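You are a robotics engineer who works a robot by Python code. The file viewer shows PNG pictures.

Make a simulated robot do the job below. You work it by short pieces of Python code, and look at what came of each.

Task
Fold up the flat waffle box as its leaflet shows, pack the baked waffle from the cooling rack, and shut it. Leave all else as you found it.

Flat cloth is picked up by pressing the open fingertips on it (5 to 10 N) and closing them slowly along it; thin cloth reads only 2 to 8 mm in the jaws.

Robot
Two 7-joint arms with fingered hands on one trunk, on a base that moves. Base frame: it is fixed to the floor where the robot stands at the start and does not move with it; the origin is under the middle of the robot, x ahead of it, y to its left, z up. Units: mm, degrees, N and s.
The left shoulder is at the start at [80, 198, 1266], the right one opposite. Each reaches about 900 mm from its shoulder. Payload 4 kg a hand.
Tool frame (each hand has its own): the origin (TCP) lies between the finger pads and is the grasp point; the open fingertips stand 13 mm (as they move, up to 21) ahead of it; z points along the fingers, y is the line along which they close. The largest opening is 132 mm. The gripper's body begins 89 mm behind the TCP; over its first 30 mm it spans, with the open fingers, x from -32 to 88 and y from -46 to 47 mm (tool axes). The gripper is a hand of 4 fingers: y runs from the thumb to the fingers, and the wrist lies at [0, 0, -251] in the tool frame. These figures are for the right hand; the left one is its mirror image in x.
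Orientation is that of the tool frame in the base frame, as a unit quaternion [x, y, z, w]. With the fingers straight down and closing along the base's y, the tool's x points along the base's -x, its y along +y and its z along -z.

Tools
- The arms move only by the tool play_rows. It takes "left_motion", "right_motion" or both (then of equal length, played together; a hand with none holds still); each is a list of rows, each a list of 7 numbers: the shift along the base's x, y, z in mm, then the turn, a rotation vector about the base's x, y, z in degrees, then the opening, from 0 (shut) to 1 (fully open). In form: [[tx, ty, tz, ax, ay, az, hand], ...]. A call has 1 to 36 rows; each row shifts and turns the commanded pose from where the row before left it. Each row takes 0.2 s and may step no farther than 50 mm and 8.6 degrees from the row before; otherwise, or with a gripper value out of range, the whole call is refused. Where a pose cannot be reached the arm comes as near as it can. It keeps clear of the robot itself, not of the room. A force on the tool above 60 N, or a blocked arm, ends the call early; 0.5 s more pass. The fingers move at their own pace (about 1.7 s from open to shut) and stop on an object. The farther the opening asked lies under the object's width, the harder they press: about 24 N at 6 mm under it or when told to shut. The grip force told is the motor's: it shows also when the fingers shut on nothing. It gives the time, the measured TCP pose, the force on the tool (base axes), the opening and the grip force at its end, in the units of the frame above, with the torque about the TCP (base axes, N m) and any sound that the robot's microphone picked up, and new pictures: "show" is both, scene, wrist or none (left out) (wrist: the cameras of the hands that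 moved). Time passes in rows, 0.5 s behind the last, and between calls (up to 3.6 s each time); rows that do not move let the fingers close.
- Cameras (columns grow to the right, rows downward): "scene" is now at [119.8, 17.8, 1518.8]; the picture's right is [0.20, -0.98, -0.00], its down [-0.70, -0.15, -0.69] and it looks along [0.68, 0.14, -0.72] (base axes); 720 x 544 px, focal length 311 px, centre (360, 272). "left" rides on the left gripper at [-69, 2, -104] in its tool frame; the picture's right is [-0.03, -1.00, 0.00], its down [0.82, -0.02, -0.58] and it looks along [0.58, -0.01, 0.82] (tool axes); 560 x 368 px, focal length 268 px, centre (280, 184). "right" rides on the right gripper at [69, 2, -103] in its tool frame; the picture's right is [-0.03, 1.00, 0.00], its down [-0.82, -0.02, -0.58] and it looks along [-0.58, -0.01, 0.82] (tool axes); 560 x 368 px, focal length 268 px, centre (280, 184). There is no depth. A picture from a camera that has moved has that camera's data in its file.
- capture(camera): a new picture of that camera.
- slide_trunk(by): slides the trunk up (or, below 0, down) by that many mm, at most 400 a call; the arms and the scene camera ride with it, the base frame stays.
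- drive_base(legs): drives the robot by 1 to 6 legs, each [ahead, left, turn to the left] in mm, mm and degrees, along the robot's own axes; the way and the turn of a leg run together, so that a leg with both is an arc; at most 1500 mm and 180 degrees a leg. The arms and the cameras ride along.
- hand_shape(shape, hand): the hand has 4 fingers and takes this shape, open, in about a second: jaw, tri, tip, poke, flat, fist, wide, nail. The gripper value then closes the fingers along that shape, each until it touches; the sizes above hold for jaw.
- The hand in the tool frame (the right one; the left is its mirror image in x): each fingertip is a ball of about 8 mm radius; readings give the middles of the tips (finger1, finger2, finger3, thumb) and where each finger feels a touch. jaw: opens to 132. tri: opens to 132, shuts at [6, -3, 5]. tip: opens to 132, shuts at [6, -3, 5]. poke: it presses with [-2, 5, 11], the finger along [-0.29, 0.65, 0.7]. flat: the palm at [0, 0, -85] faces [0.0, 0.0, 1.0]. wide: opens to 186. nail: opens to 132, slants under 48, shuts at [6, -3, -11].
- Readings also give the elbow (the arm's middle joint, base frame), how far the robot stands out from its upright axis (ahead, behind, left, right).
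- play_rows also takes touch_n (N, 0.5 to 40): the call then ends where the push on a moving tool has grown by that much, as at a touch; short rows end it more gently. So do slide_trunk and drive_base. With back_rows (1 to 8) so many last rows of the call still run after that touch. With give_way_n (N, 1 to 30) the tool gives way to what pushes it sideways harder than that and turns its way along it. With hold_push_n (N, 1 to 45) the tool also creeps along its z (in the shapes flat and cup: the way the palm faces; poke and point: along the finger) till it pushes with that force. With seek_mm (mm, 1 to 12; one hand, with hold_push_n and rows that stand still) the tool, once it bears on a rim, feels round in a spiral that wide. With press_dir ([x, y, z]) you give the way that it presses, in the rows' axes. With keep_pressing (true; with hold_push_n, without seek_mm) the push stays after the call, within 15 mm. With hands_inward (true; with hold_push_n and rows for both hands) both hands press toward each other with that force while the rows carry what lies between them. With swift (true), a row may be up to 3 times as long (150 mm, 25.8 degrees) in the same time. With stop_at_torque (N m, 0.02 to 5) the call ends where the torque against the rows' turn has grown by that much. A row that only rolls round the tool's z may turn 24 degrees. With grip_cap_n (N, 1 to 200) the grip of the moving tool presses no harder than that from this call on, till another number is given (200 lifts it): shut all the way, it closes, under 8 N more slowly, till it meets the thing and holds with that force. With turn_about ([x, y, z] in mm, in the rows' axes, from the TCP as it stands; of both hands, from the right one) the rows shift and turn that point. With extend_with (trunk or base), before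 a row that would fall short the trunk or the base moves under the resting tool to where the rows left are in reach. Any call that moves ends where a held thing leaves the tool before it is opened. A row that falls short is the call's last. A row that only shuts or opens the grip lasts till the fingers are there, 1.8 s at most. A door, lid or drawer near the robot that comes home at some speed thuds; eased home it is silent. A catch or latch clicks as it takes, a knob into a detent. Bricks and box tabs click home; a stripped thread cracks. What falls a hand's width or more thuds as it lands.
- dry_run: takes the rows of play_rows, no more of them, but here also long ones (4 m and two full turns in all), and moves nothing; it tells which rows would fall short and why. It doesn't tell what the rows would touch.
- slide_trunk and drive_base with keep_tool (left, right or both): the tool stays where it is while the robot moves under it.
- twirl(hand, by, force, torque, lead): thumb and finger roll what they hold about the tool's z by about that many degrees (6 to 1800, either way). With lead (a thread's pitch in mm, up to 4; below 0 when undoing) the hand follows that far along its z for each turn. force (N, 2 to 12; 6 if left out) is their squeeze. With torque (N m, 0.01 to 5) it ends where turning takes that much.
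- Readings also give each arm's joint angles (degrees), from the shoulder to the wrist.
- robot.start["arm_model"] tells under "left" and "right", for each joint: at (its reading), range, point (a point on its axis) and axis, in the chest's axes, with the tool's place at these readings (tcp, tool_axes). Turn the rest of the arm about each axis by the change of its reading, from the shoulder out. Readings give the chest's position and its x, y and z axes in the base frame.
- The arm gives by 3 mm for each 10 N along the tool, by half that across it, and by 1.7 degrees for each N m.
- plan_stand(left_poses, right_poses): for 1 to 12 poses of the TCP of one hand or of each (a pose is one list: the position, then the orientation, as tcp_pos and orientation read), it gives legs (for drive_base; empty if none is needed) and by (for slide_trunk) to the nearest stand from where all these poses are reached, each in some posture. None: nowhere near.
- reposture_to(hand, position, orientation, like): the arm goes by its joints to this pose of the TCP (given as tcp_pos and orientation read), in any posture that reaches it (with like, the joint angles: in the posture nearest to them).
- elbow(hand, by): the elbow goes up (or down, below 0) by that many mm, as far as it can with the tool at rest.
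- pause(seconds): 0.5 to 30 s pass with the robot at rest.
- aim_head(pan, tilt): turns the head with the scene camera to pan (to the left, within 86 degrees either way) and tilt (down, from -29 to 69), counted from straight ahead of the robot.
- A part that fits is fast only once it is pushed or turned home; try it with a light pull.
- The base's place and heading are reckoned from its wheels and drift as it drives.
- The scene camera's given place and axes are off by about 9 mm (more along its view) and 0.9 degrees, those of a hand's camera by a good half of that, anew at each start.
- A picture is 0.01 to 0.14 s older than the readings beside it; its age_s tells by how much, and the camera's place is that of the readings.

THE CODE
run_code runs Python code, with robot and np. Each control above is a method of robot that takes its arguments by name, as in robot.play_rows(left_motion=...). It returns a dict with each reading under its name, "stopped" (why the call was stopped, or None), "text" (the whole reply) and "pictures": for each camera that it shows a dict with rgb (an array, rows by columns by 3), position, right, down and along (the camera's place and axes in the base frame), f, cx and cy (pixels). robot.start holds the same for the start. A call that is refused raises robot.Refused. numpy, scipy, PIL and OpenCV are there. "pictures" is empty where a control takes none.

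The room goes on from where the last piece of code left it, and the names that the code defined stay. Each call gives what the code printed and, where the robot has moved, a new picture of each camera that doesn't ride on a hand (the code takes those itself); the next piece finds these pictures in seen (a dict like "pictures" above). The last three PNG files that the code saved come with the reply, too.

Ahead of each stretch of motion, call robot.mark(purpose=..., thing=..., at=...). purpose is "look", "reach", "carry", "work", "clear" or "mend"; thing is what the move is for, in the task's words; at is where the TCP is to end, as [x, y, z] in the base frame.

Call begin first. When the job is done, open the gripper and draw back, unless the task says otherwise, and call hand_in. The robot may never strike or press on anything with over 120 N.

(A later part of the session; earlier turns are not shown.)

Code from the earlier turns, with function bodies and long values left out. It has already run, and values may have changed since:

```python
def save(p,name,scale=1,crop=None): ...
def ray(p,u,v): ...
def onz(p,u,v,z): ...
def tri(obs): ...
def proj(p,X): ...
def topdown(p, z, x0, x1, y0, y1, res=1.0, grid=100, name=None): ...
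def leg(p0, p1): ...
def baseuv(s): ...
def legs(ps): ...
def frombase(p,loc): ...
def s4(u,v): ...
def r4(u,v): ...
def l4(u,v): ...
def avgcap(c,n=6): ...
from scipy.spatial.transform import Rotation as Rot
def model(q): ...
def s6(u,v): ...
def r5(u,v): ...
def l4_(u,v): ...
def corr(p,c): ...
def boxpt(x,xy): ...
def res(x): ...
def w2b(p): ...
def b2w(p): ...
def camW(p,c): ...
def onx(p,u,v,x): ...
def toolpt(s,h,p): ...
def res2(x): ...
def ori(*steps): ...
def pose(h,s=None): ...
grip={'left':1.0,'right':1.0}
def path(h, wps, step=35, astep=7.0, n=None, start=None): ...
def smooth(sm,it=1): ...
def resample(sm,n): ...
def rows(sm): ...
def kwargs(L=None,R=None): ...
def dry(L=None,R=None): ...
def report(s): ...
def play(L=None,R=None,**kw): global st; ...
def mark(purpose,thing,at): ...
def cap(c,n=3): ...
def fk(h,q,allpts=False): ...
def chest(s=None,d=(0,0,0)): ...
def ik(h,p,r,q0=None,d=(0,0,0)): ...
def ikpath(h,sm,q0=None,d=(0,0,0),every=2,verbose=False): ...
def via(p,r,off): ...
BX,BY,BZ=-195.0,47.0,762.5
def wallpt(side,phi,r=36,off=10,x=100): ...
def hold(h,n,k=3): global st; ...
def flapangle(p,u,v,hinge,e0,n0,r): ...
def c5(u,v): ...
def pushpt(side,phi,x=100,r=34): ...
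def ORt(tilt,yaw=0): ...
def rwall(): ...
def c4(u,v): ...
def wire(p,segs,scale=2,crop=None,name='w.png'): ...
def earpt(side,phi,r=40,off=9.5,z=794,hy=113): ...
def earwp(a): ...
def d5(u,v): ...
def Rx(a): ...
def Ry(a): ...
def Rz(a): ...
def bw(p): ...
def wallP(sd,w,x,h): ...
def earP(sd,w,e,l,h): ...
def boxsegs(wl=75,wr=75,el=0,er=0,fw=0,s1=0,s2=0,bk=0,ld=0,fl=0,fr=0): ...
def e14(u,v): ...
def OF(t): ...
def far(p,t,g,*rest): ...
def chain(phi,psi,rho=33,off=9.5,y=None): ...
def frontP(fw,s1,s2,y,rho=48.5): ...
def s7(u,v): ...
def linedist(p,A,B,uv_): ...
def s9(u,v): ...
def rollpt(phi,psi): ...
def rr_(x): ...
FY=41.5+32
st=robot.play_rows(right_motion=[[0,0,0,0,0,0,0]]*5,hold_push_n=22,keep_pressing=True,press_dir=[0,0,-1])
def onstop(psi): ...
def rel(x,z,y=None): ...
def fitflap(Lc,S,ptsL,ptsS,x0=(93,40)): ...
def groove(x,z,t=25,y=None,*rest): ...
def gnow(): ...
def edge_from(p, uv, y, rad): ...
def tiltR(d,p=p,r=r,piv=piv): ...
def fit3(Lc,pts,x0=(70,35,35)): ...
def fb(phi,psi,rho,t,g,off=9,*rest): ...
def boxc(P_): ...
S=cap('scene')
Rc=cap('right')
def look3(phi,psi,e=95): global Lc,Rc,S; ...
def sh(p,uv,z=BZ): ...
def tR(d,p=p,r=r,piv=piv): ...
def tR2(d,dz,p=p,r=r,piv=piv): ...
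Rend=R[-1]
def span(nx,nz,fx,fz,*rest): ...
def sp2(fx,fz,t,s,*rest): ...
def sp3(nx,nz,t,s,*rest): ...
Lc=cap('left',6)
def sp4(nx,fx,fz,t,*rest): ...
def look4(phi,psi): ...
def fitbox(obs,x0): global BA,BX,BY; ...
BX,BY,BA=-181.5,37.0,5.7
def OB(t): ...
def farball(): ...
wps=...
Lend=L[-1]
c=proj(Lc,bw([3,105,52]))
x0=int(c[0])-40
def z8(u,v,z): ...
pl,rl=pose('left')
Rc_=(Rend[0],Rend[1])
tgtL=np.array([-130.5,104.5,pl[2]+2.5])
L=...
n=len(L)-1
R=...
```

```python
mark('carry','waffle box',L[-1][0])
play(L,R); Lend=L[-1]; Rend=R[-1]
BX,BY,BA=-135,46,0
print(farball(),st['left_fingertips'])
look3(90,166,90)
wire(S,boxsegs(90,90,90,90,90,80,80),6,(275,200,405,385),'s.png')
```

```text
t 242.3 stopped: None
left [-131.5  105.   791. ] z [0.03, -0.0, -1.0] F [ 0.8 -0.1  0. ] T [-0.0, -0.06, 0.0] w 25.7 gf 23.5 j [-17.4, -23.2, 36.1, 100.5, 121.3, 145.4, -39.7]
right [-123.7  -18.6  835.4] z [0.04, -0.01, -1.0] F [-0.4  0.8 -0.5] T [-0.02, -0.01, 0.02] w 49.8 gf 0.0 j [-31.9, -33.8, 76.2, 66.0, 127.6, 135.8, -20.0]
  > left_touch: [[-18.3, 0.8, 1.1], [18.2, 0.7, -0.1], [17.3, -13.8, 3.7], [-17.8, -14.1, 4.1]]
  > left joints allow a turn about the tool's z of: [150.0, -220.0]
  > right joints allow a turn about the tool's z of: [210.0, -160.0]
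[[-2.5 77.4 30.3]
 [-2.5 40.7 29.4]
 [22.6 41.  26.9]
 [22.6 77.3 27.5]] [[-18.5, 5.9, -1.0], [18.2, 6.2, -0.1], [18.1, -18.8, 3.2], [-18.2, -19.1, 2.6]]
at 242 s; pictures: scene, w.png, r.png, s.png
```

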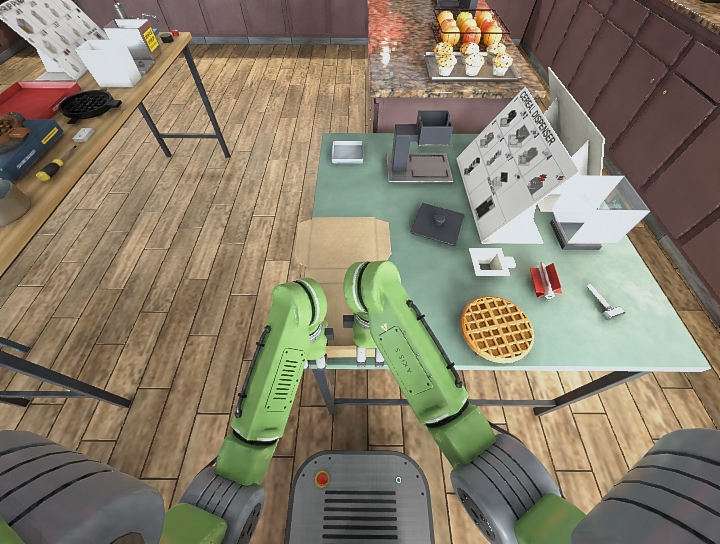

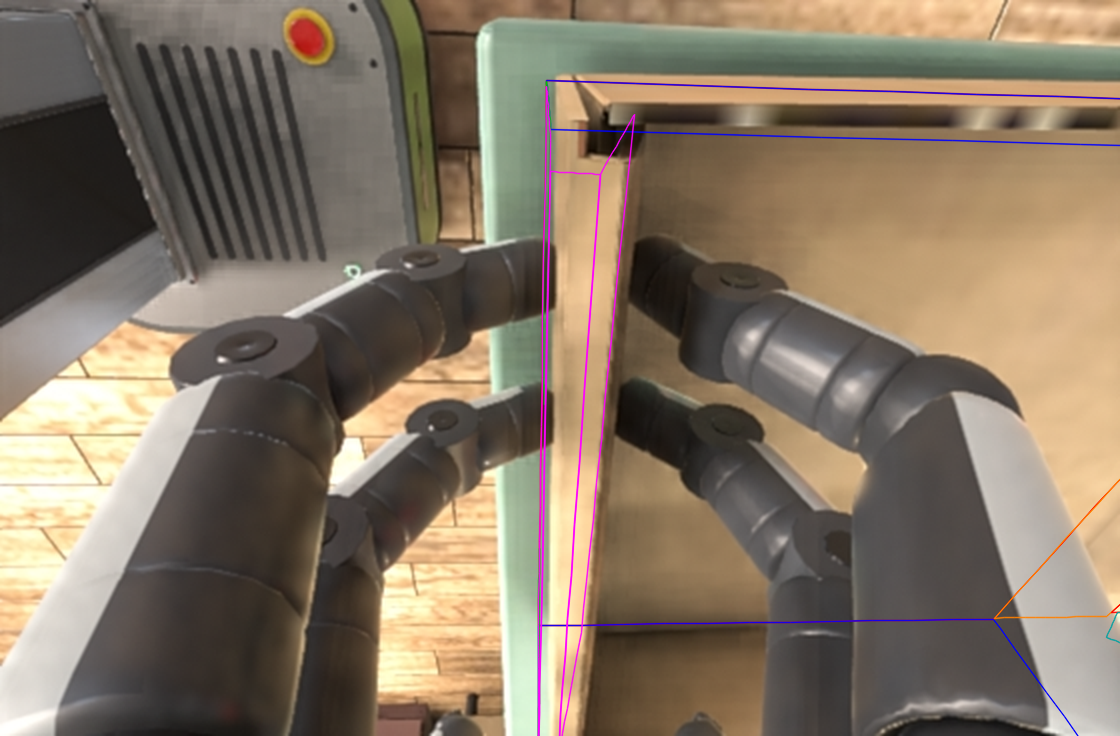

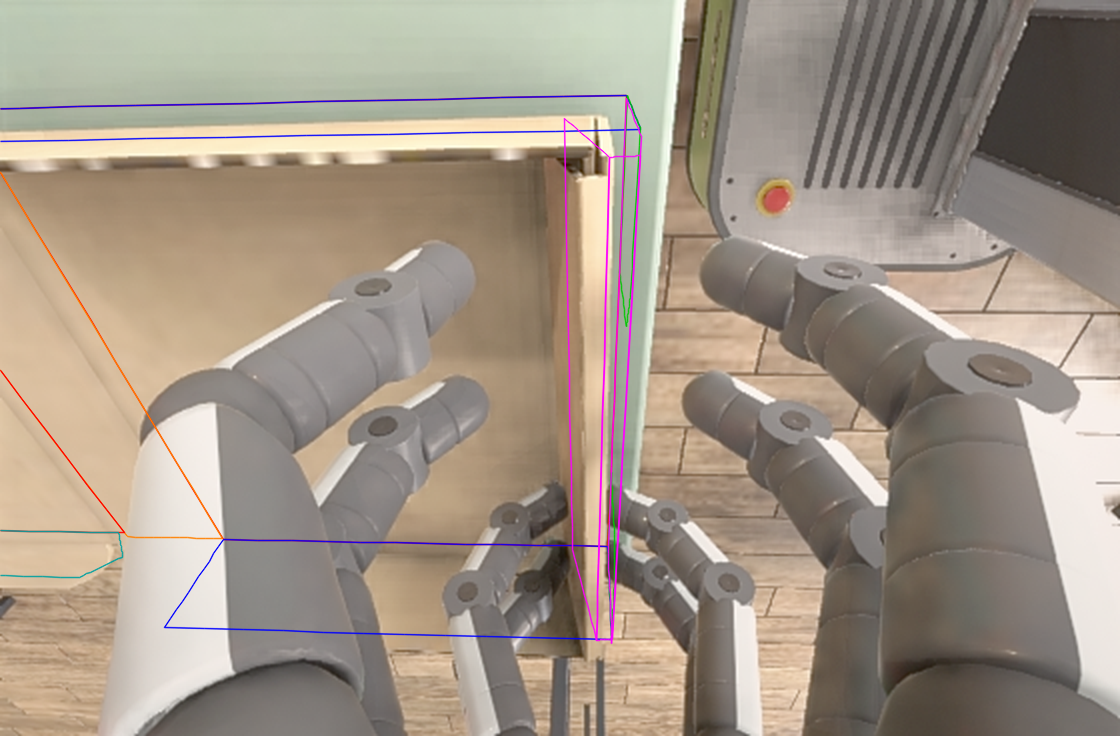

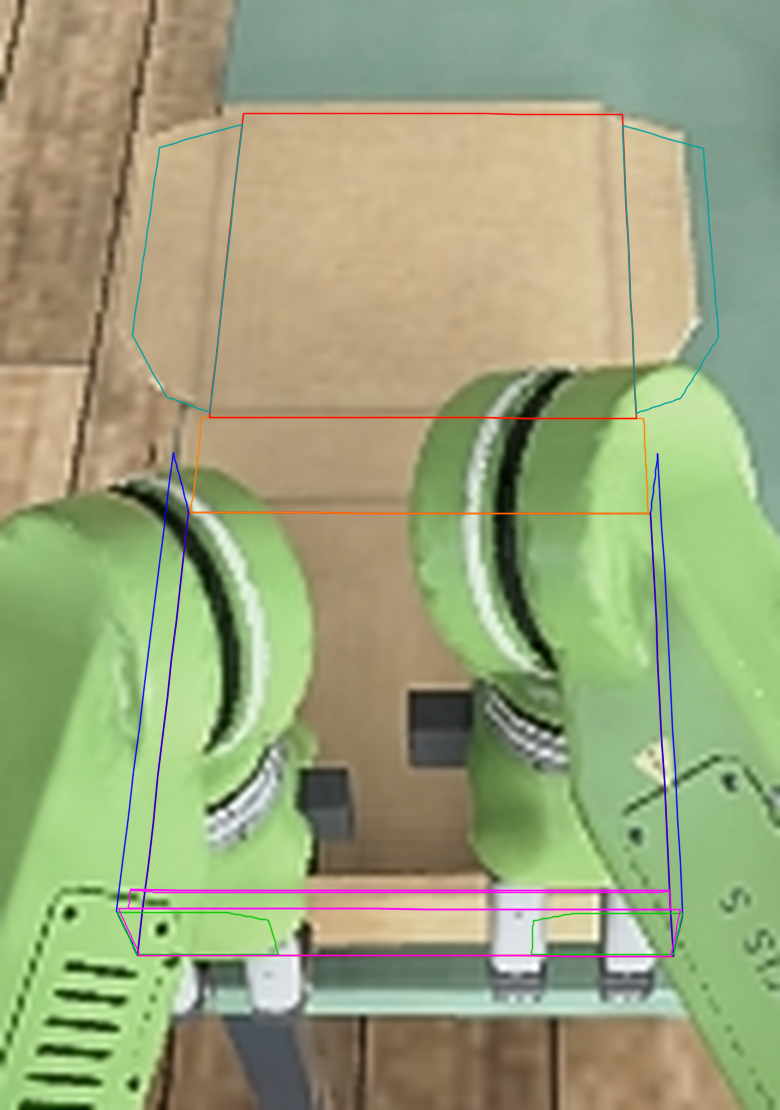

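```python
fitbox([(Lc,[-1.5,109,-1],(278,37.5),1),(Rc,[-1.5,-109,-1],(303,59),1),(S,[473,103.5,1],(275+222/6,200+105/6),1),(S,[473,-103.5,1],(275+603/6,200+102/6),1)],(-130,48,1))
H0=np.array([BX,FY,BZ-1])
print([sh(Rc,(272.5,79),BZ-1+z).tolist() for z in (3,6)], sh(Rc,(290,88),BZ+52),sh(Rc,(304,88),BZ+52))
save(np.clip(255*(Rc['rgb']/255.)**0.8,0,255),'r.png',8,(240,40,340,160))
print(farball())
```

```text
[-129.4   48.4    1.1] [ 0.1 -6.  -0.2 -9.   0.2 -0.5 -0.5 -0.7]
[[17.7, -93.7, 3.0], [17.5, -94.5, 6.0]] [   6.  -101.4   53. ] [  -0.5 -101.2   53. ]
[[-6.7 75.2 30.3]
 [-7.4 38.5 29.4]
 [17.7 38.3 26.9]
 [18.4 74.6 27.5]]
at 242 s; pictures: r.png
```

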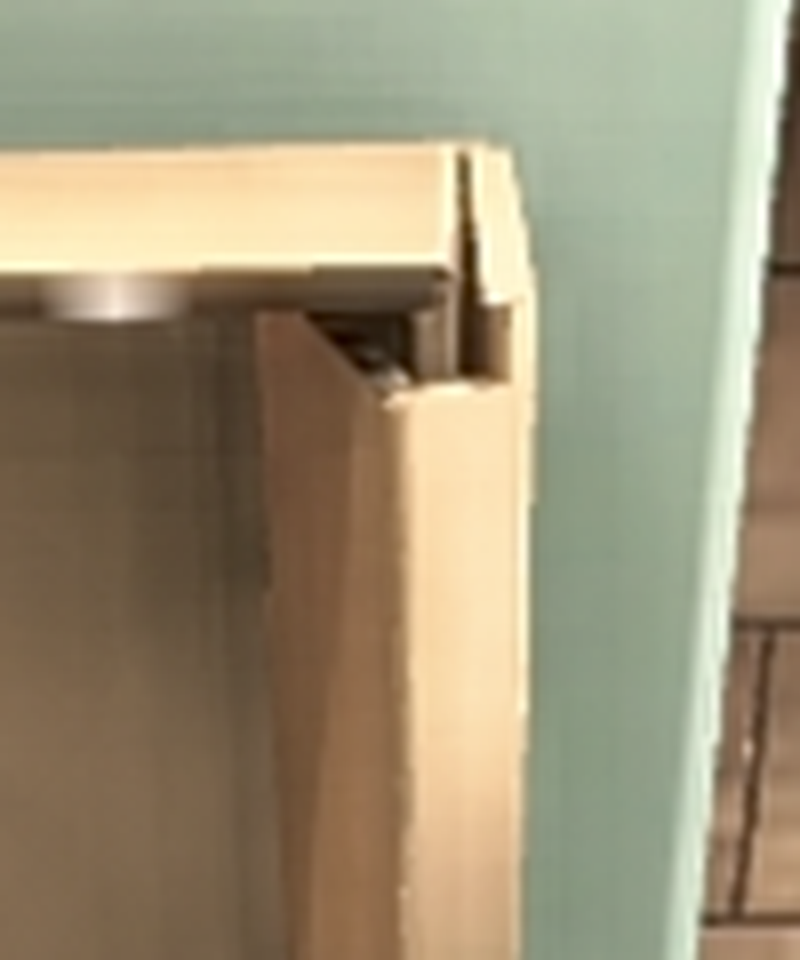

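```python
R=path('right',[(bw([6,-58,45]),OB(2),0.38,15),(bw([6,-58,22]),OB(2),0.33,12),(bw([6,-58,16]),OB(2),0.25,6),(bw([5.5,-58,16]),OB(2),0.0),(bw([5,-58,16]),OB(2),0.0,6,8)])
mark('work','inner wall of the waffle box',R[-1][0])
play(None,R); Rend=R[-1]
def rball():
    p,r=pose('right'); return np.array([boxc(p+r.apply(f)) for f in np.array(st['right_fingertips'])])
print(farball(),rball())
Lc=cap('left');Rc=cap('right')
save(np.clip(255*(Lc['rgb']/255.)**0.7,0,255),'l.png',3,(160,0,420,250)); save(np.clip(255*(Rc['rgb']/255.)**0.7,0,255),'r.png',3,(160,0,420,250))
```

```text
t 246.2 stopped: None
left [-131.3  104.5  791.4] z [0.03, -0.0, -1.0] F [ 0.1  0.3 -0.4] T [0.0, 0.0, -0.02] w 24.0 gf 23.4 j [-17.4, -23.1, 36.1, 100.3, 121.3, 145.5, -39.8]
right [-124.9   -6.6  777.1] z [0.04, 0.0, -1.0] F [-0.1 -0.4  0.9] T [0.03, -0.12, -0.02] w 12.5 gf 24.3 j [-33.0, -28.9, 64.4, 66.4, 135.4, 124.5, -12.4]
  > left_touch: [[-18.1, -0.6, -0.7], [18.5, -1.3, 0.1], [18.4, -12.8, 3.1], [-18.4, -12.7, 2.9]]
  > right_touch: [[18.5, 7.1, 4.5], [-17.2, 6.9, 3.3], [-19.4, -7.2, 7.1], [18.2, -8.2, 6.8]]
  > right joints allow a turn about the tool's z of: [200.0, -170.0]
[[-4.6 73.6 30.8]
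 [-5.2 38.4 30. ]
 [17.1 37.7 27.2]
 [17.7 73.6 27.2]] [[ -8.  -73.4  10.8]
 [ -8.3 -36.3  11.3]
 [ 15.2 -36.6  11.1]
 [ 14.4 -73.   10.6]]
at 246 s; pictures: scene, l.png, r.png
```

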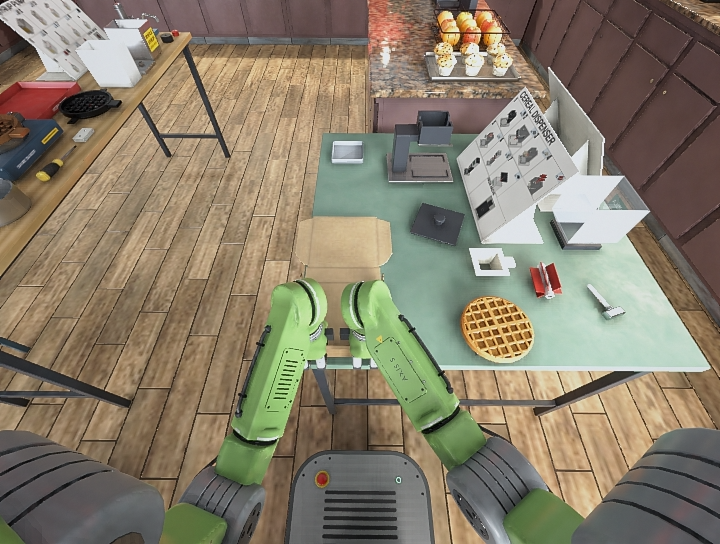

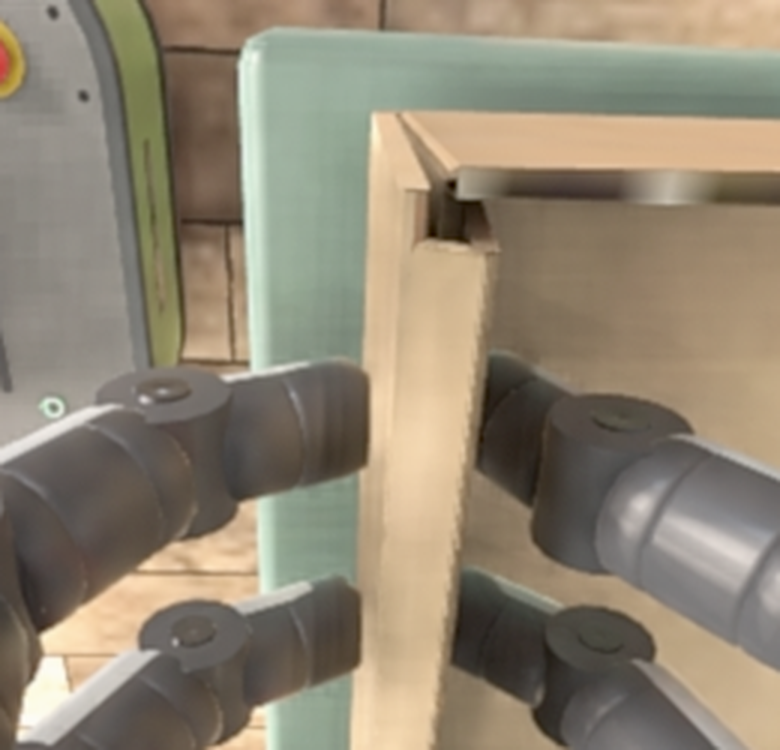

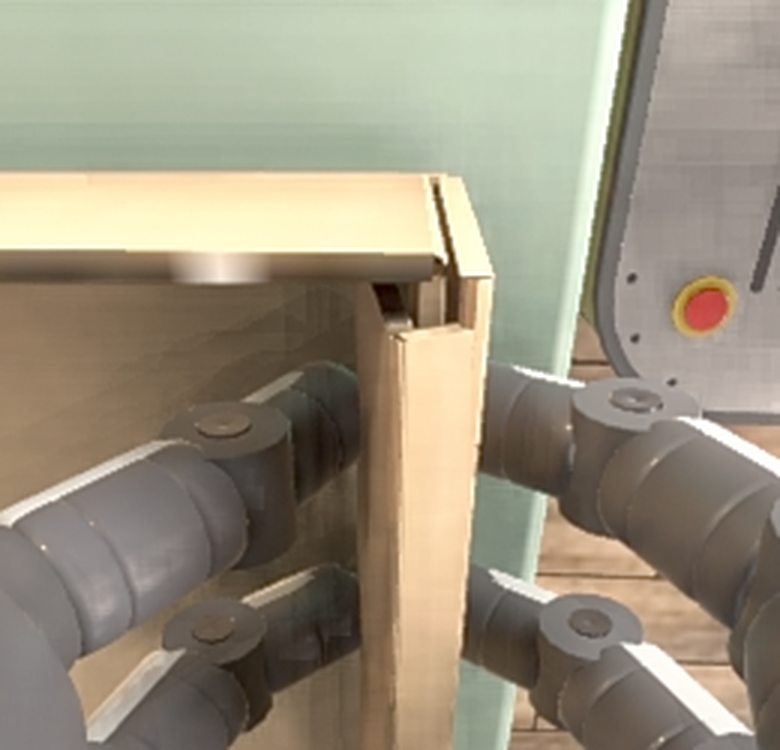

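```python
pl,rl=pose('left'); pr,rr=pose('right')
L=path('left',[(pl+[0,0,-16],rl,0.0,2.7),(pl+[0,0,-16],rl,0.0,3,2)])
R=path('right',[(pr+[0,0,-10],rr,0.0,1.7),(pr+[0,0,-10],rr,0.0,3,2)])
mark('work','tabs of the waffle box',L[-1][0])
play(L,R); Lend=L[-1]; Rend=R[-1]
print(farball(),rball())
Lc=cap('left');Rc=cap('right')
save(np.clip(255*(Lc['rgb']/255.)**0.7,0,255),'l.png',6,(230,20,370,160)); save(np.clip(255*(Rc['rgb']/255.)**0.7,0,255),'r.png',6,(230,30,370,170))
```

```text
t 247.9 stopped: None
left [-131.7  105.5  785.3] z [0.05, 0.0, -1.0] F [-4.   7.3 24.6] T [-0.04, -0.18, 0.04] w 25.1 gf 23.9 j [-17.6, -22.3, 33.6, 101.1, 123.5, 141.8, -37.2]
right [-123.9   -8.5  774.2] z [0.05, -0.0, -1.0] F [ 1.6 -5.4 19.5] T [-0.25, -0.25, 0.02] w 12.8 gf 23.9 j [-33.1, -28.4, 63.3, 66.5, 135.8, 123.0, -11.5]
  > left_mean force: [-8.18, -2.14, 23.9]
  > left_touch: [[-18.2, -0.5, -1.2], [18.3, -1.0, -1.0], [17.9, -12.6, 2.4], [-17.8, -13.3, 2.6]]
  > right_mean force: [6.06, -0.29, 18.96]
  > right_touch: [[18.0, 7.5, 4.1], [-18.0, 7.0, 4.1], [-19.6, -7.0, 7.2], [17.9, -9.1, 8.0]]
  > left joints allow a turn about the tool's z of: [150.0, -210.0]
  > right joints allow a turn about the tool's z of: [190.0, -170.0]
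[[-4.9 74.6 24.8]
 [-6.2 38.8 24.6]
 [15.8 38.4 22. ]
 [16.1 75.  22.3]] [[ -7.  -75.4   7.8]
 [ -5.9 -39.1   7.4]
 [ 15.9 -38.7   9.5]
 [ 15.4 -74.9   7.9]]
at 248 s; pictures: scene, l.png, r.png
```

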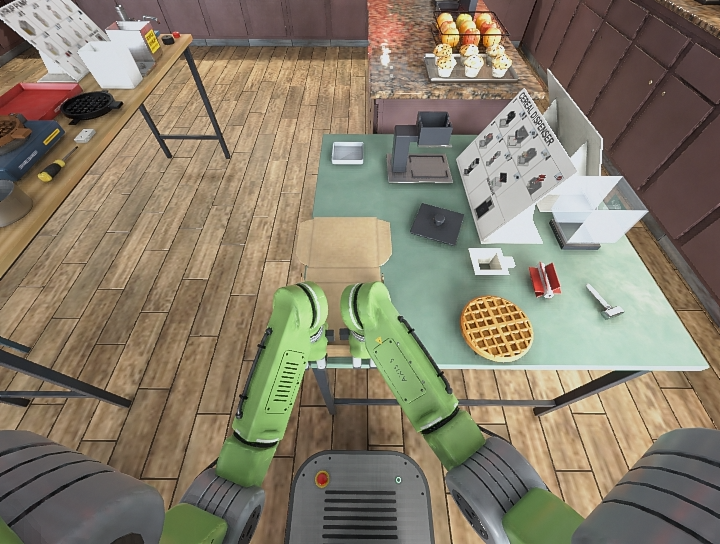

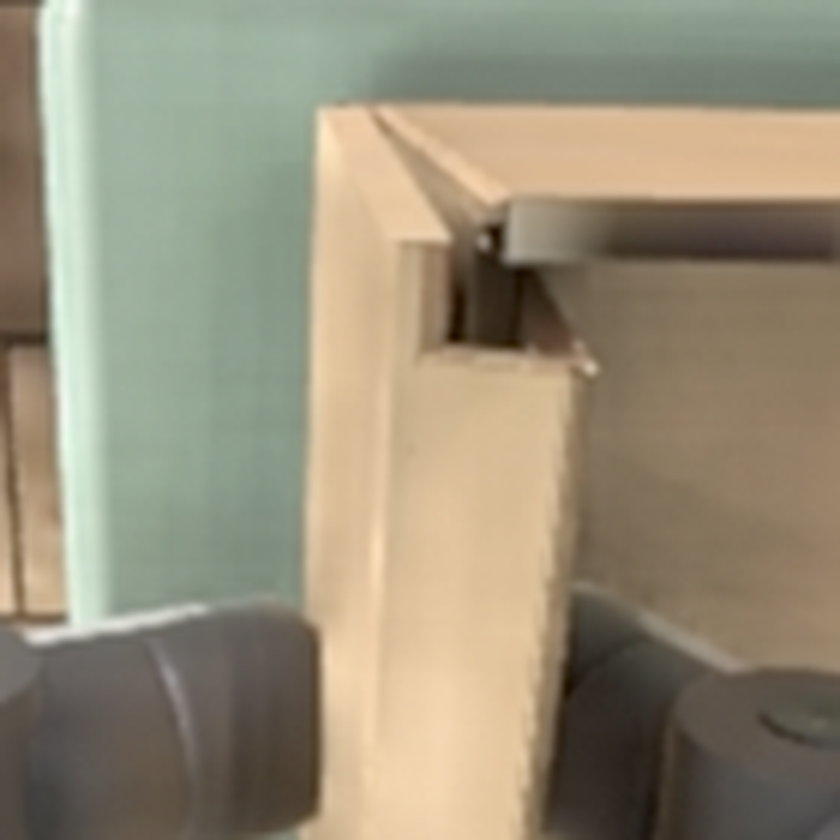

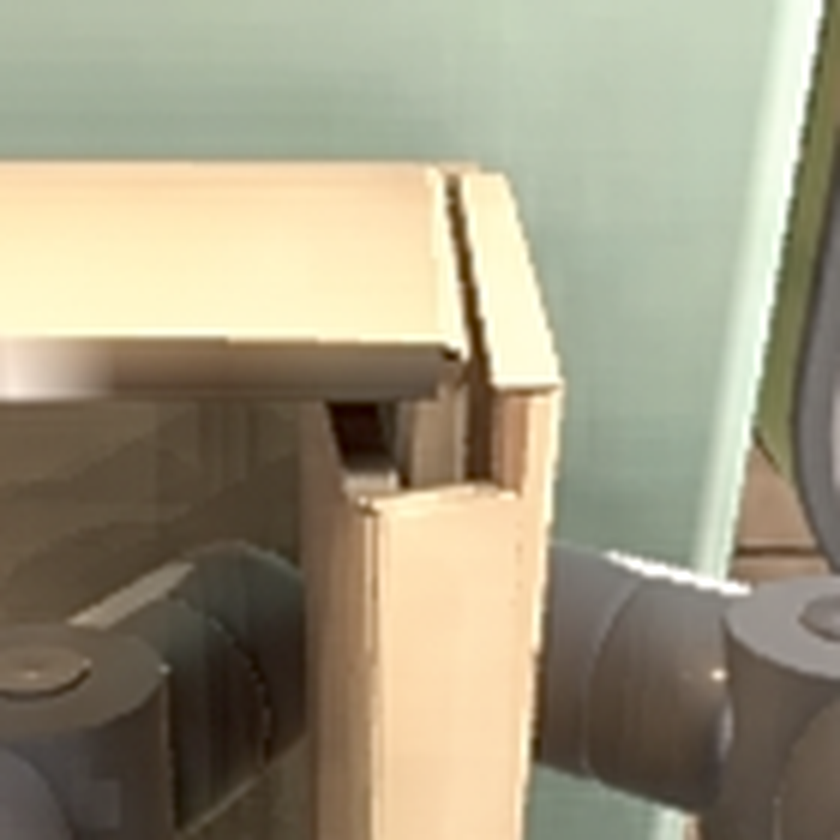

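```python
def zr(u,v,z): return sh(Rc,(230+u/6,30+v/6),BZ-1+z).tolist()
def zl(u,v,z): return sh(Lc,(230+u/6,20+v/6),BZ-1+z).tolist()
print('cams',boxc(Rc['position']),boxc(Lc['position']))
print('R front wall bottom outer/inner',zr(502,174,0),zr(462,174,0),' top outer/inner',zr(562,385,52),zr(492,388,52))
print('R ear',zr(465,440,50),zr(412,440,50))
print('R inner wall top inside',zr(360,505,54),' inside face low',[zr(303,410,z) for z in (2,12)],[zr(305,600,z) for z in (2,)], 'outside face',[zr(335,402,z) for z in (20,35)])
print('L front wall bottom outer',zl(320,108,0),'top',zl(395,243,52),zl(450,243,52),'ear',zl(470,310,50),zl(517,310,50),'inner top',zl(597,368,54))
```

```text
cams [   3.4 -127.1  120.9] [ -6.5 121.2 124.2]
R front wall bottom outer/inner [-3.4, -105.0, 0.0] [-0.6, -105.1, 0.0]  top outer/inner [-3.4, -106.3, 52.0] [-0.4, -106.2, 52.0]
R ear [0.6, -103.3, 50.0] [2.9, -103.3, 50.0]
R inner wall top inside [5.1, -101.9, 54.0]  inside face low [[10.7, -89.5, 2.0], [10.0, -92.7, 12.0]] [[10.9, -74.4, 2.0]] outside face [[7.5, -95.7, 20.0], [6.9, -100.4, 35.0]]
L front wall bottom outer [1.1, 107.8, 0.0] top [1.1, 108.5, 52.0] [3.4, 108.5, 52.0] ear [4.8, 105.4, 50.0] [6.8, 105.4, 50.0] inner top [9.7, 103.9, 54.0]
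at 248 s; pictures: none, as the robot has not moved
```

```python
def roll(p,r,off,d,dz):
    Q=Rot.from_rotvec(Rz(BA)@np.array([0,-np.radians(d),0])); c=p+r.apply(off)
    return (c+Q.apply(p-c)+[0,0,dz],Q*r,0.0)
L0=Lend; R0=Rend
L=path('left',[roll(L0[0],L0[1],[0,-6.5,1],d,dz) for d,dz in [(0,5),(1,9),(4,10.5),(7,10.5),(10,10.5),(13,10.5),(16,10.5),(16,10.5),(16,10.5)]],start=L0[:2])
R=path('right',[roll(R0[0],R0[1],[0,0,4.5],d,dz) for d,dz in [(0,4),(1,7),(4,8),(7,8.3),(10,8.6),(13,9),(16,9.3),(16,9.3),(16,9.3)]],start=R0[:2])
mark('work','inner wall of the waffle box',L[-1][0])
play(L,R); Lend=L[-1]; Rend=R[-1]
print(farball(),rball())
Lc=cap('left');Rc=cap('right')
save(np.clip(255*(Lc['rgb']/255.)**0.7,0,255),'l.png',5,(220,20,400,180)); save(np.clip(255*(Rc['rgb']/255.)**0.7,0,255),'r.png',5,(160,20,340,180))
```

```text
t 249.8 stopped: None
left [-131.   104.4  782.3] z [0.3, 0.0, -0.95] F [-3.6  1.8  3.4] T [-0.02, 0.01, -0.15] w 23.3 gf 24.5 j [-22.7, -28.6, 23.3, 116.5, 133.8, 116.7, -17.1]
right [-126.    -7.3  775.8] z [0.31, 0.01, -0.95] F [ 3.1 -1.3  0.5] T [-0.11, 0.11, -0.16] w 11.8 gf 23.8 j [-39.8, -37.8, 57.9, 82.0, 135.6, 106.1, 3.4]
  > left_mean force: [-2.28, -2.63, 2.01]
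  > left_touch: [[-18.5, -3.2, -0.4], [18.9, -2.4, 0.9], [18.5, -13.2, 3.0], [-18.2, -12.6, 2.5]]
  > right_mean force: [2.27, 2.81, 0.29]
  > right_touch: [[19.2, 6.2, 3.8], [-17.6, 4.1, 3.9], [-19.1, -7.6, 4.0], [18.0, -5.8, 3.8]]
  > left joints allow a turn about the tool's z of: [160.0, -190.0]
  > right joints allow a turn about the tool's z of: [170.0, -180.0]
[[-2.  74.7 21.4]
 [-4.  38.1 21. ]
 [16.8 37.7 23.7]
 [18.3 73.8 23.9]] [[ -6.6 -73.8   8.3]
 [ -5.4 -37.4   7.6]
 [ 14.2 -37.8  14.3]
 [ 14.2 -74.6  13.8]]
at 250 s; pictures: scene, l.png, r.png
```

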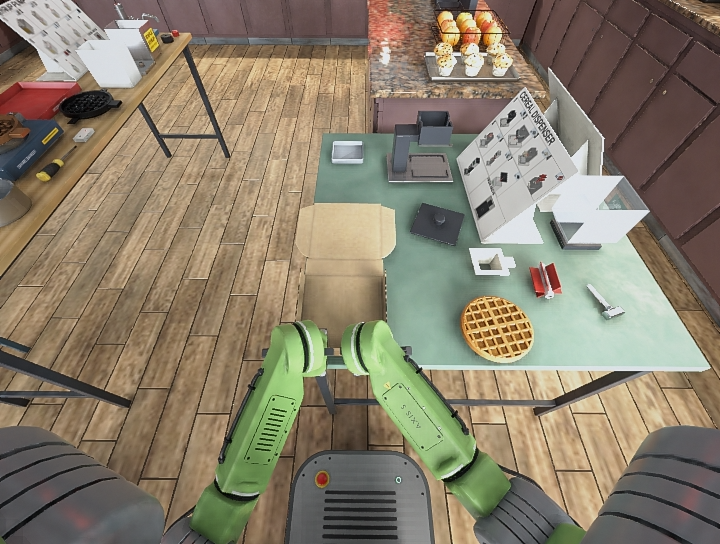

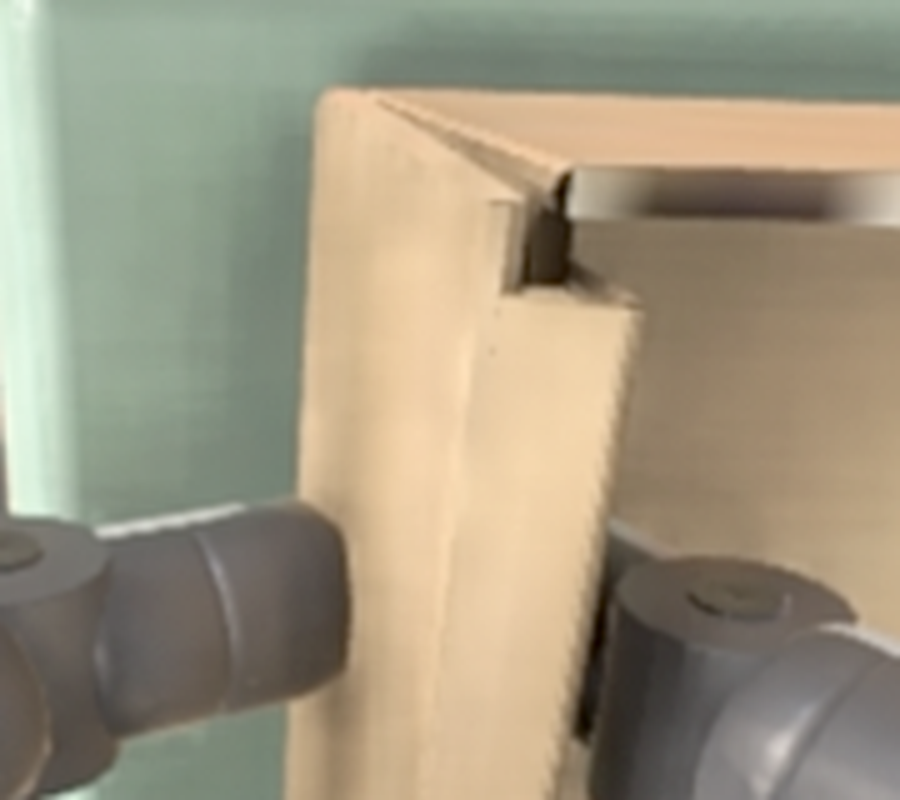

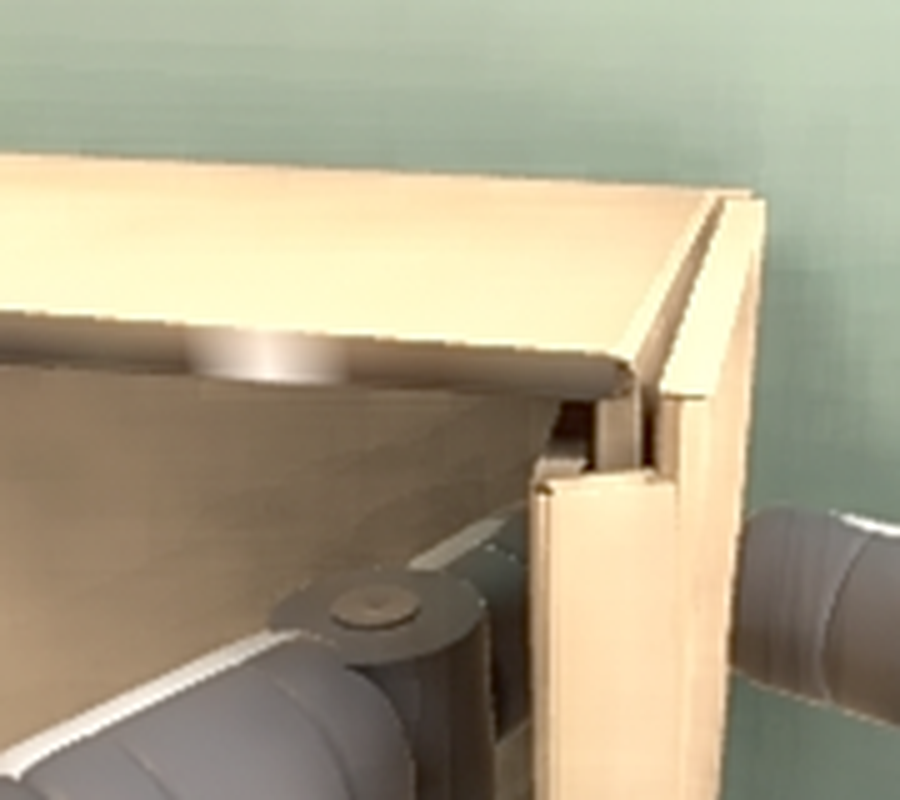

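```python
st=robot.pause(seconds=6); report(st)
print(farball(),rball())
Lc=cap('left');Rc=cap('right');S=cap('scene')
save(np.clip(255*(Rc['rgb']/255.)**0.7,0,255),'r.png',5,(160,20,340,180))
save(S,'s.png',6,(275,190,405,375))
```

```text
t 255.8 stopped: None
left [-130.8  104.6  782.5] z [0.31, 0.0, -0.95] F [-3.1  2.5  3.4] T [-0.09, 0.06, -0.12] w 23.3 gf 23.5 j [-23.0, -28.6, 23.4, 116.5, 133.4, 116.8, -17.1]
right [-125.8   -7.   776. ] z [0.31, 0.01, -0.95] F [ 2.8 -1.5  0.1] T [-0.12, 0.13, -0.17] w 11.4 gf 24.1 j [-39.9, -37.8, 57.8, 82.0, 135.6, 106.1, 3.5]
  > left_mean force: [-2.28, -2.55, 3.16]
  > left_touch: [[-17.7, -2.4, -0.2], [19.6, -2.8, -0.6], [18.1, -12.2, 2.4], [-18.0, -13.0, 3.2]]
  > right_mean force: [2.59, 2.17, 0.01]
  > right_touch: [[19.8, 6.0, 3.6], [-18.0, 5.1, 5.1], [-18.9, -7.8, 4.1], [19.1, -5.9, 4.3]]
[[-3.8 74.4 21.5]
 [-3.9 38.3 21.2]
 [16.3 37.9 23. ]
 [18.5 74.  24.2]] [[ -7.2 -73.6   8.1]
 [ -6.6 -36.6   9. ]
 [ 14.5 -37.5  14.4]
 [ 12.7 -75.   13.9]]
at 256 s; pictures: scene, r.png, s.png
```

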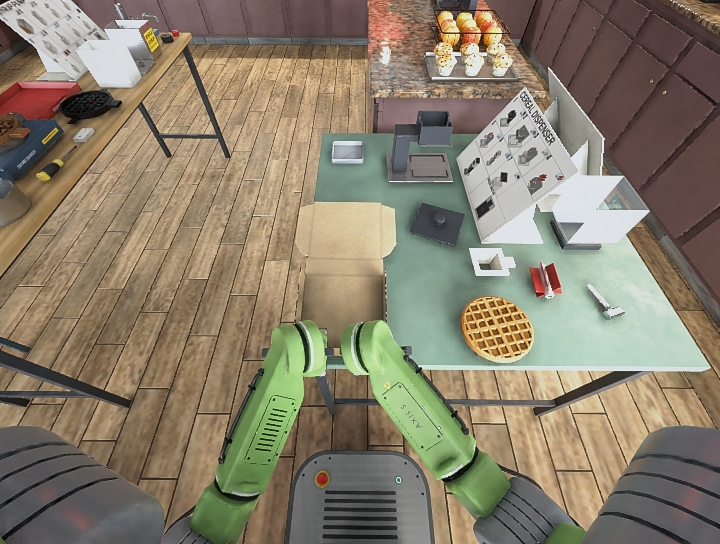

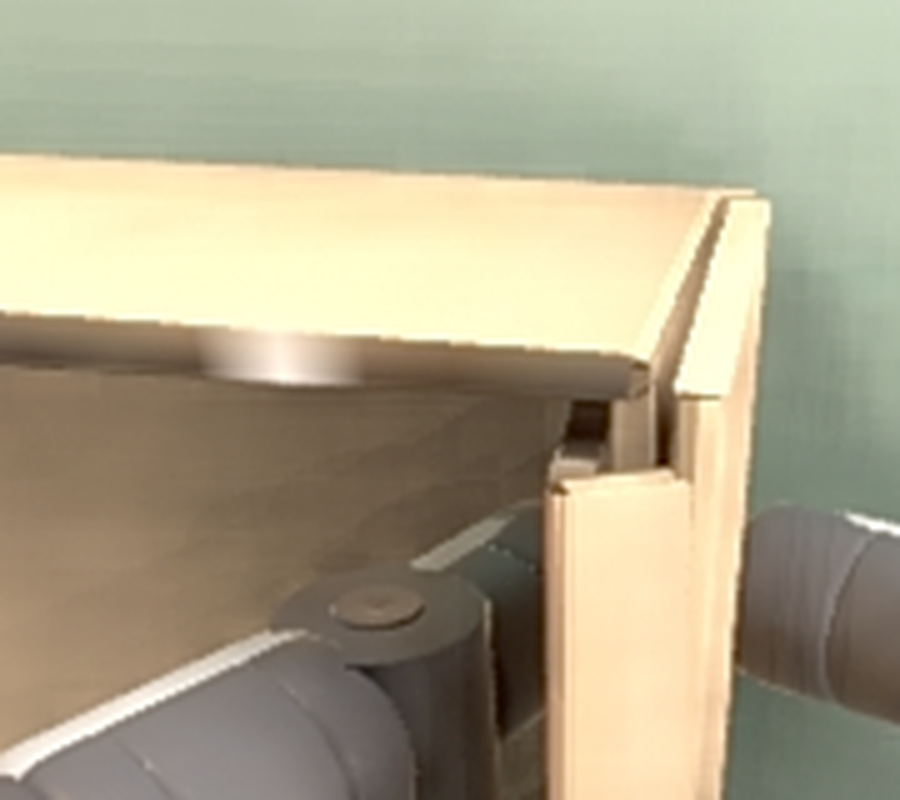

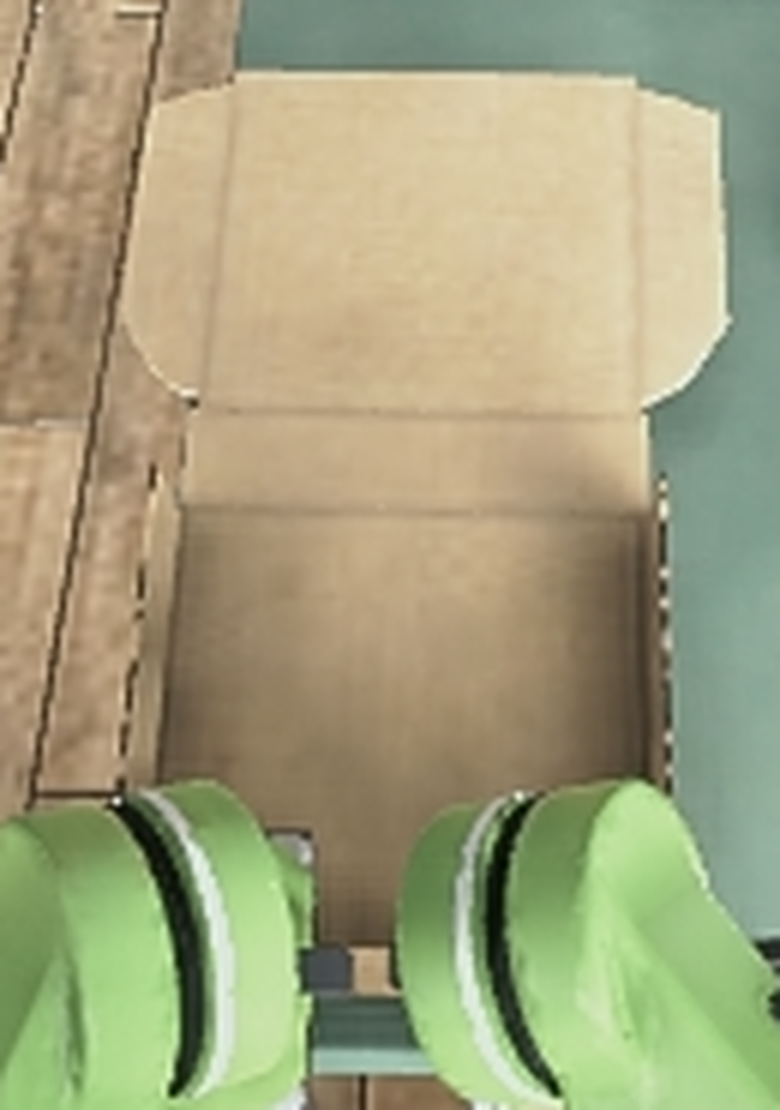

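```python
L=path('left',[roll(L0[0],L0[1],[0,-6.5,1],d,dz) for d,dz in [(13,10.5),(10,10.5),(7,10.5),(4,10.5)]],start=Lend[:2])
R=path('right',[roll(R0[0],R0[1],[0,0,4.5],d,dz) for d,dz in [(13,9),(10,8.6),(7,8.3),(4,8)]],start=Rend[:2])
L2=path('left',[(L[-1][0]+[3,0,0],L[-1][1],0.3,10,2),(bw([5,52,62]),OB(4),0.25,14),(bw([5.5,50,72]),OB(3),0.0,8),(bw([5.5,50,72]),OB(3),0.0,8,3)],start=L[-1][:2])
grip['left']=0
L=L+L2[1:]
R2=path('right',[roll(R0[0],R0[1],[0,0,4.5],d,dz) for d,dz in [(2,7.5),(0,7)]],start=R[-1][:2]); R=R+R2[1:]
R=R+[R[-1]]*(len(L)-len(R))
mark('reach','top of the inner wall',L[-1][0])
play(L,R); Lend=L[-1]; Rend=R[-1]
print(farball(),rball())
Lc=cap('left');Rc=cap('right')
save(np.clip(255*(Lc['rgb']/255.)**0.7,0,255),'l.png',3,(130,0,430,300)); save(np.clip(255*(Rc['rgb']/255.)**0.7,0,255),'r.png',6,(230,30,370,170))
```

```text
t 259.1 stopped: None
left [-125.1   99.1  830.9] z [0.06, 0.01, -1.0] F [-0.4 -0.1 -0.9] T [0.01, -0.01, 0.02] w 1.4 gf 13.7 j [-18.8, -26.3, 46.9, 97.9, 112.1, 155.1, -46.7]
right [-124.3   -7.8  774.8] z [0.03, -0.0, -1.0] F [-0.6 -0.9  3.6] T [-0.19, 0.02, -0.02] w 11.4 gf 23.6 j [-33.0, -28.4, 63.5, 66.7, 135.4, 124.5, -12.8]
  > left_mean force: [-0.11, 0.19, 0.07]
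  > right_mean force: [0.6, 0.66, 4.64]
  > right_touch: [[19.2, 6.5, 3.6], [-17.9, 5.9, 4.5], [-19.1, -6.1, 2.5], [18.1, -6.0, 6.0]]
  > left joints allow a turn about the tool's z of: [150.0, -150.0]
  > right joints allow a turn about the tool's z of: [190.0, -170.0]
[[-10.1  68.6  63.7]
 [-12.2  32.8  63.4]
 [ 12.6  33.1  64.3]
 [ 10.   69.4  63.6]] [[ -8.  -74.5   8.7]
 [ -7.  -38.3   8.9]
 [ 13.6 -38.1  10.2]
 [ 14.2 -74.8  10. ]]
at 259 s; pictures: scene, l.png, r.png
```

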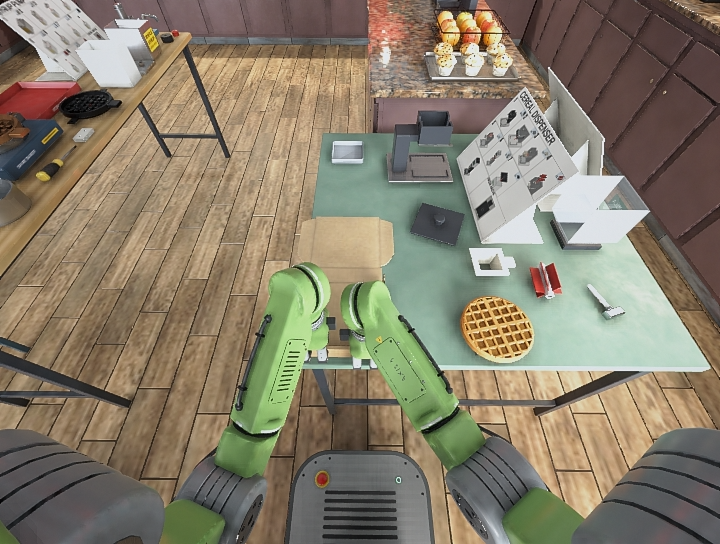

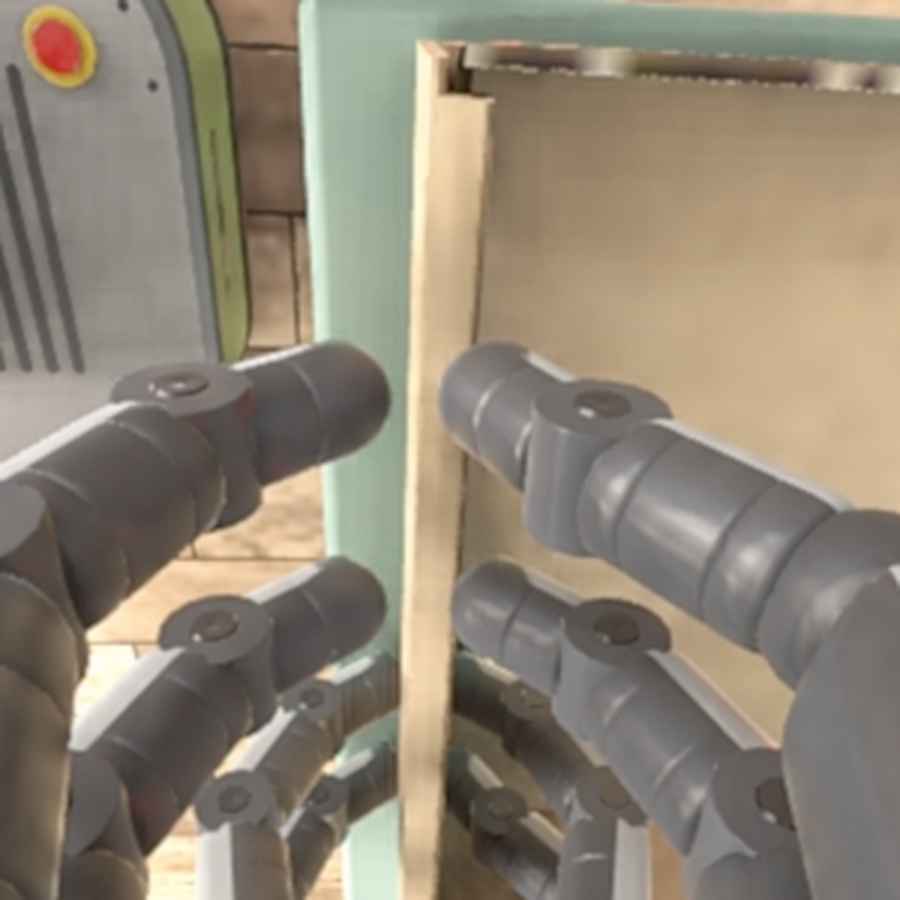

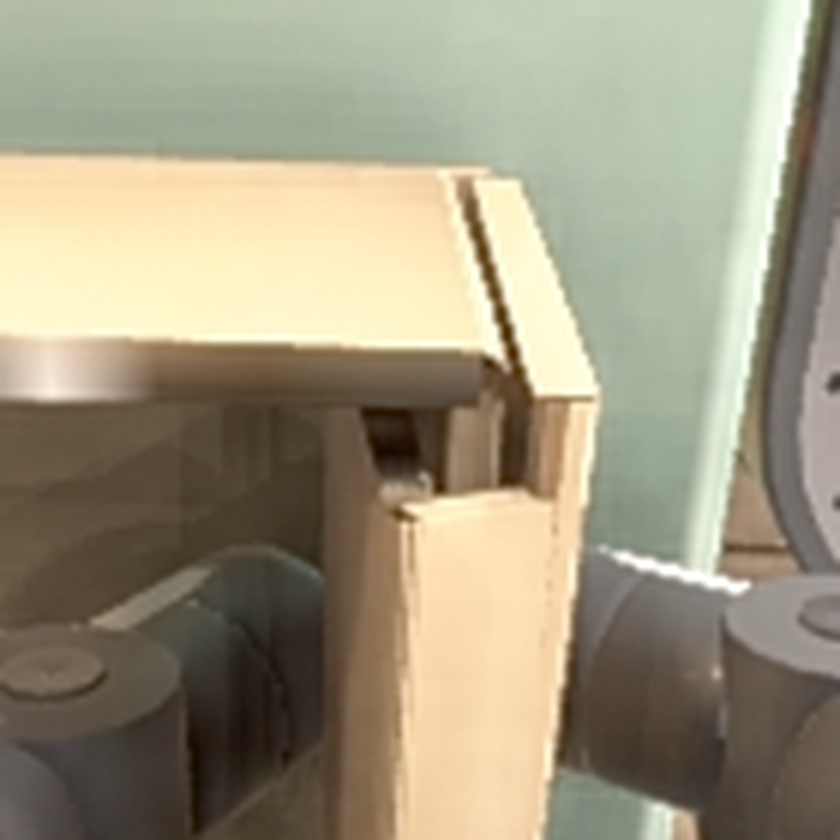

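```python
pl,rl=pose('left')
L=path('left',[(pl+[2,0,0],rl,0.0,2,4),(pl+[2,0,-4],rl,0.0,2),(pl+[2,0,-22],rl,0.0,3),(pl+[2,0,-22],rl,0.0,3,3)])
mark('work','top of the inner wall',L[-1][0])
play(L,None); Lend=L[-1]
print(farball(),rball())
Lc=cap('left');Rc=cap('right')
save(np.clip(255*(Lc['rgb']/255.)**0.7,0,255),'l.png',3,(130,0,430,300)); save(np.clip(255*(Rc['rgb']/255.)**0.7,0,255),'r.png',6,(230,30,370,170))
```

```text
t 262.6 stopped: None
left [-121.    99.3  824.8] z [0.07, 0.0, -1.0] F [-3.6  5.6 34.7] T [-0.09, 0.22, -0.06] w 2.2 gf 0.0 j [-18.5, -25.8, 45.9, 97.0, 116.8, 149.8, -42.4]
right [-124.8   -7.9  774.9] z [0.04, 0.0, -1.0] F [ 4.3 -0.6  1.6] T [-0.17, -0.01, -0.05] w 11.5 gf 24.0 j [-32.9, -28.2, 63.2, 66.6, 135.7, 124.1, -12.6]
  > left_mean force: [-5.77, -2.09, 35.22]
  > right_mean force: [1.84, 4.05, 1.82]
  > right_touch: [[19.0, 6.6, 3.6], [-17.8, 5.9, 4.0], [-19.6, -5.4, 2.8], [18.0, -6.0, 6.3]]
  > left joints allow a turn about the tool's z of: [150.0, -220.0]
[[-1.9 69.1 59.7]
 [-2.1 33.  59.2]
 [ 7.4 31.9 62.8]
 [10.8 70.1 60.3]] [[ -8.5 -74.5   8.8]
 [ -5.9 -38.2   8.9]
 [ 13.1 -38.1  10.4]
 [ 13.7 -74.8  10.1]]
at 263 s; pictures: scene, l.png, r.png
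```

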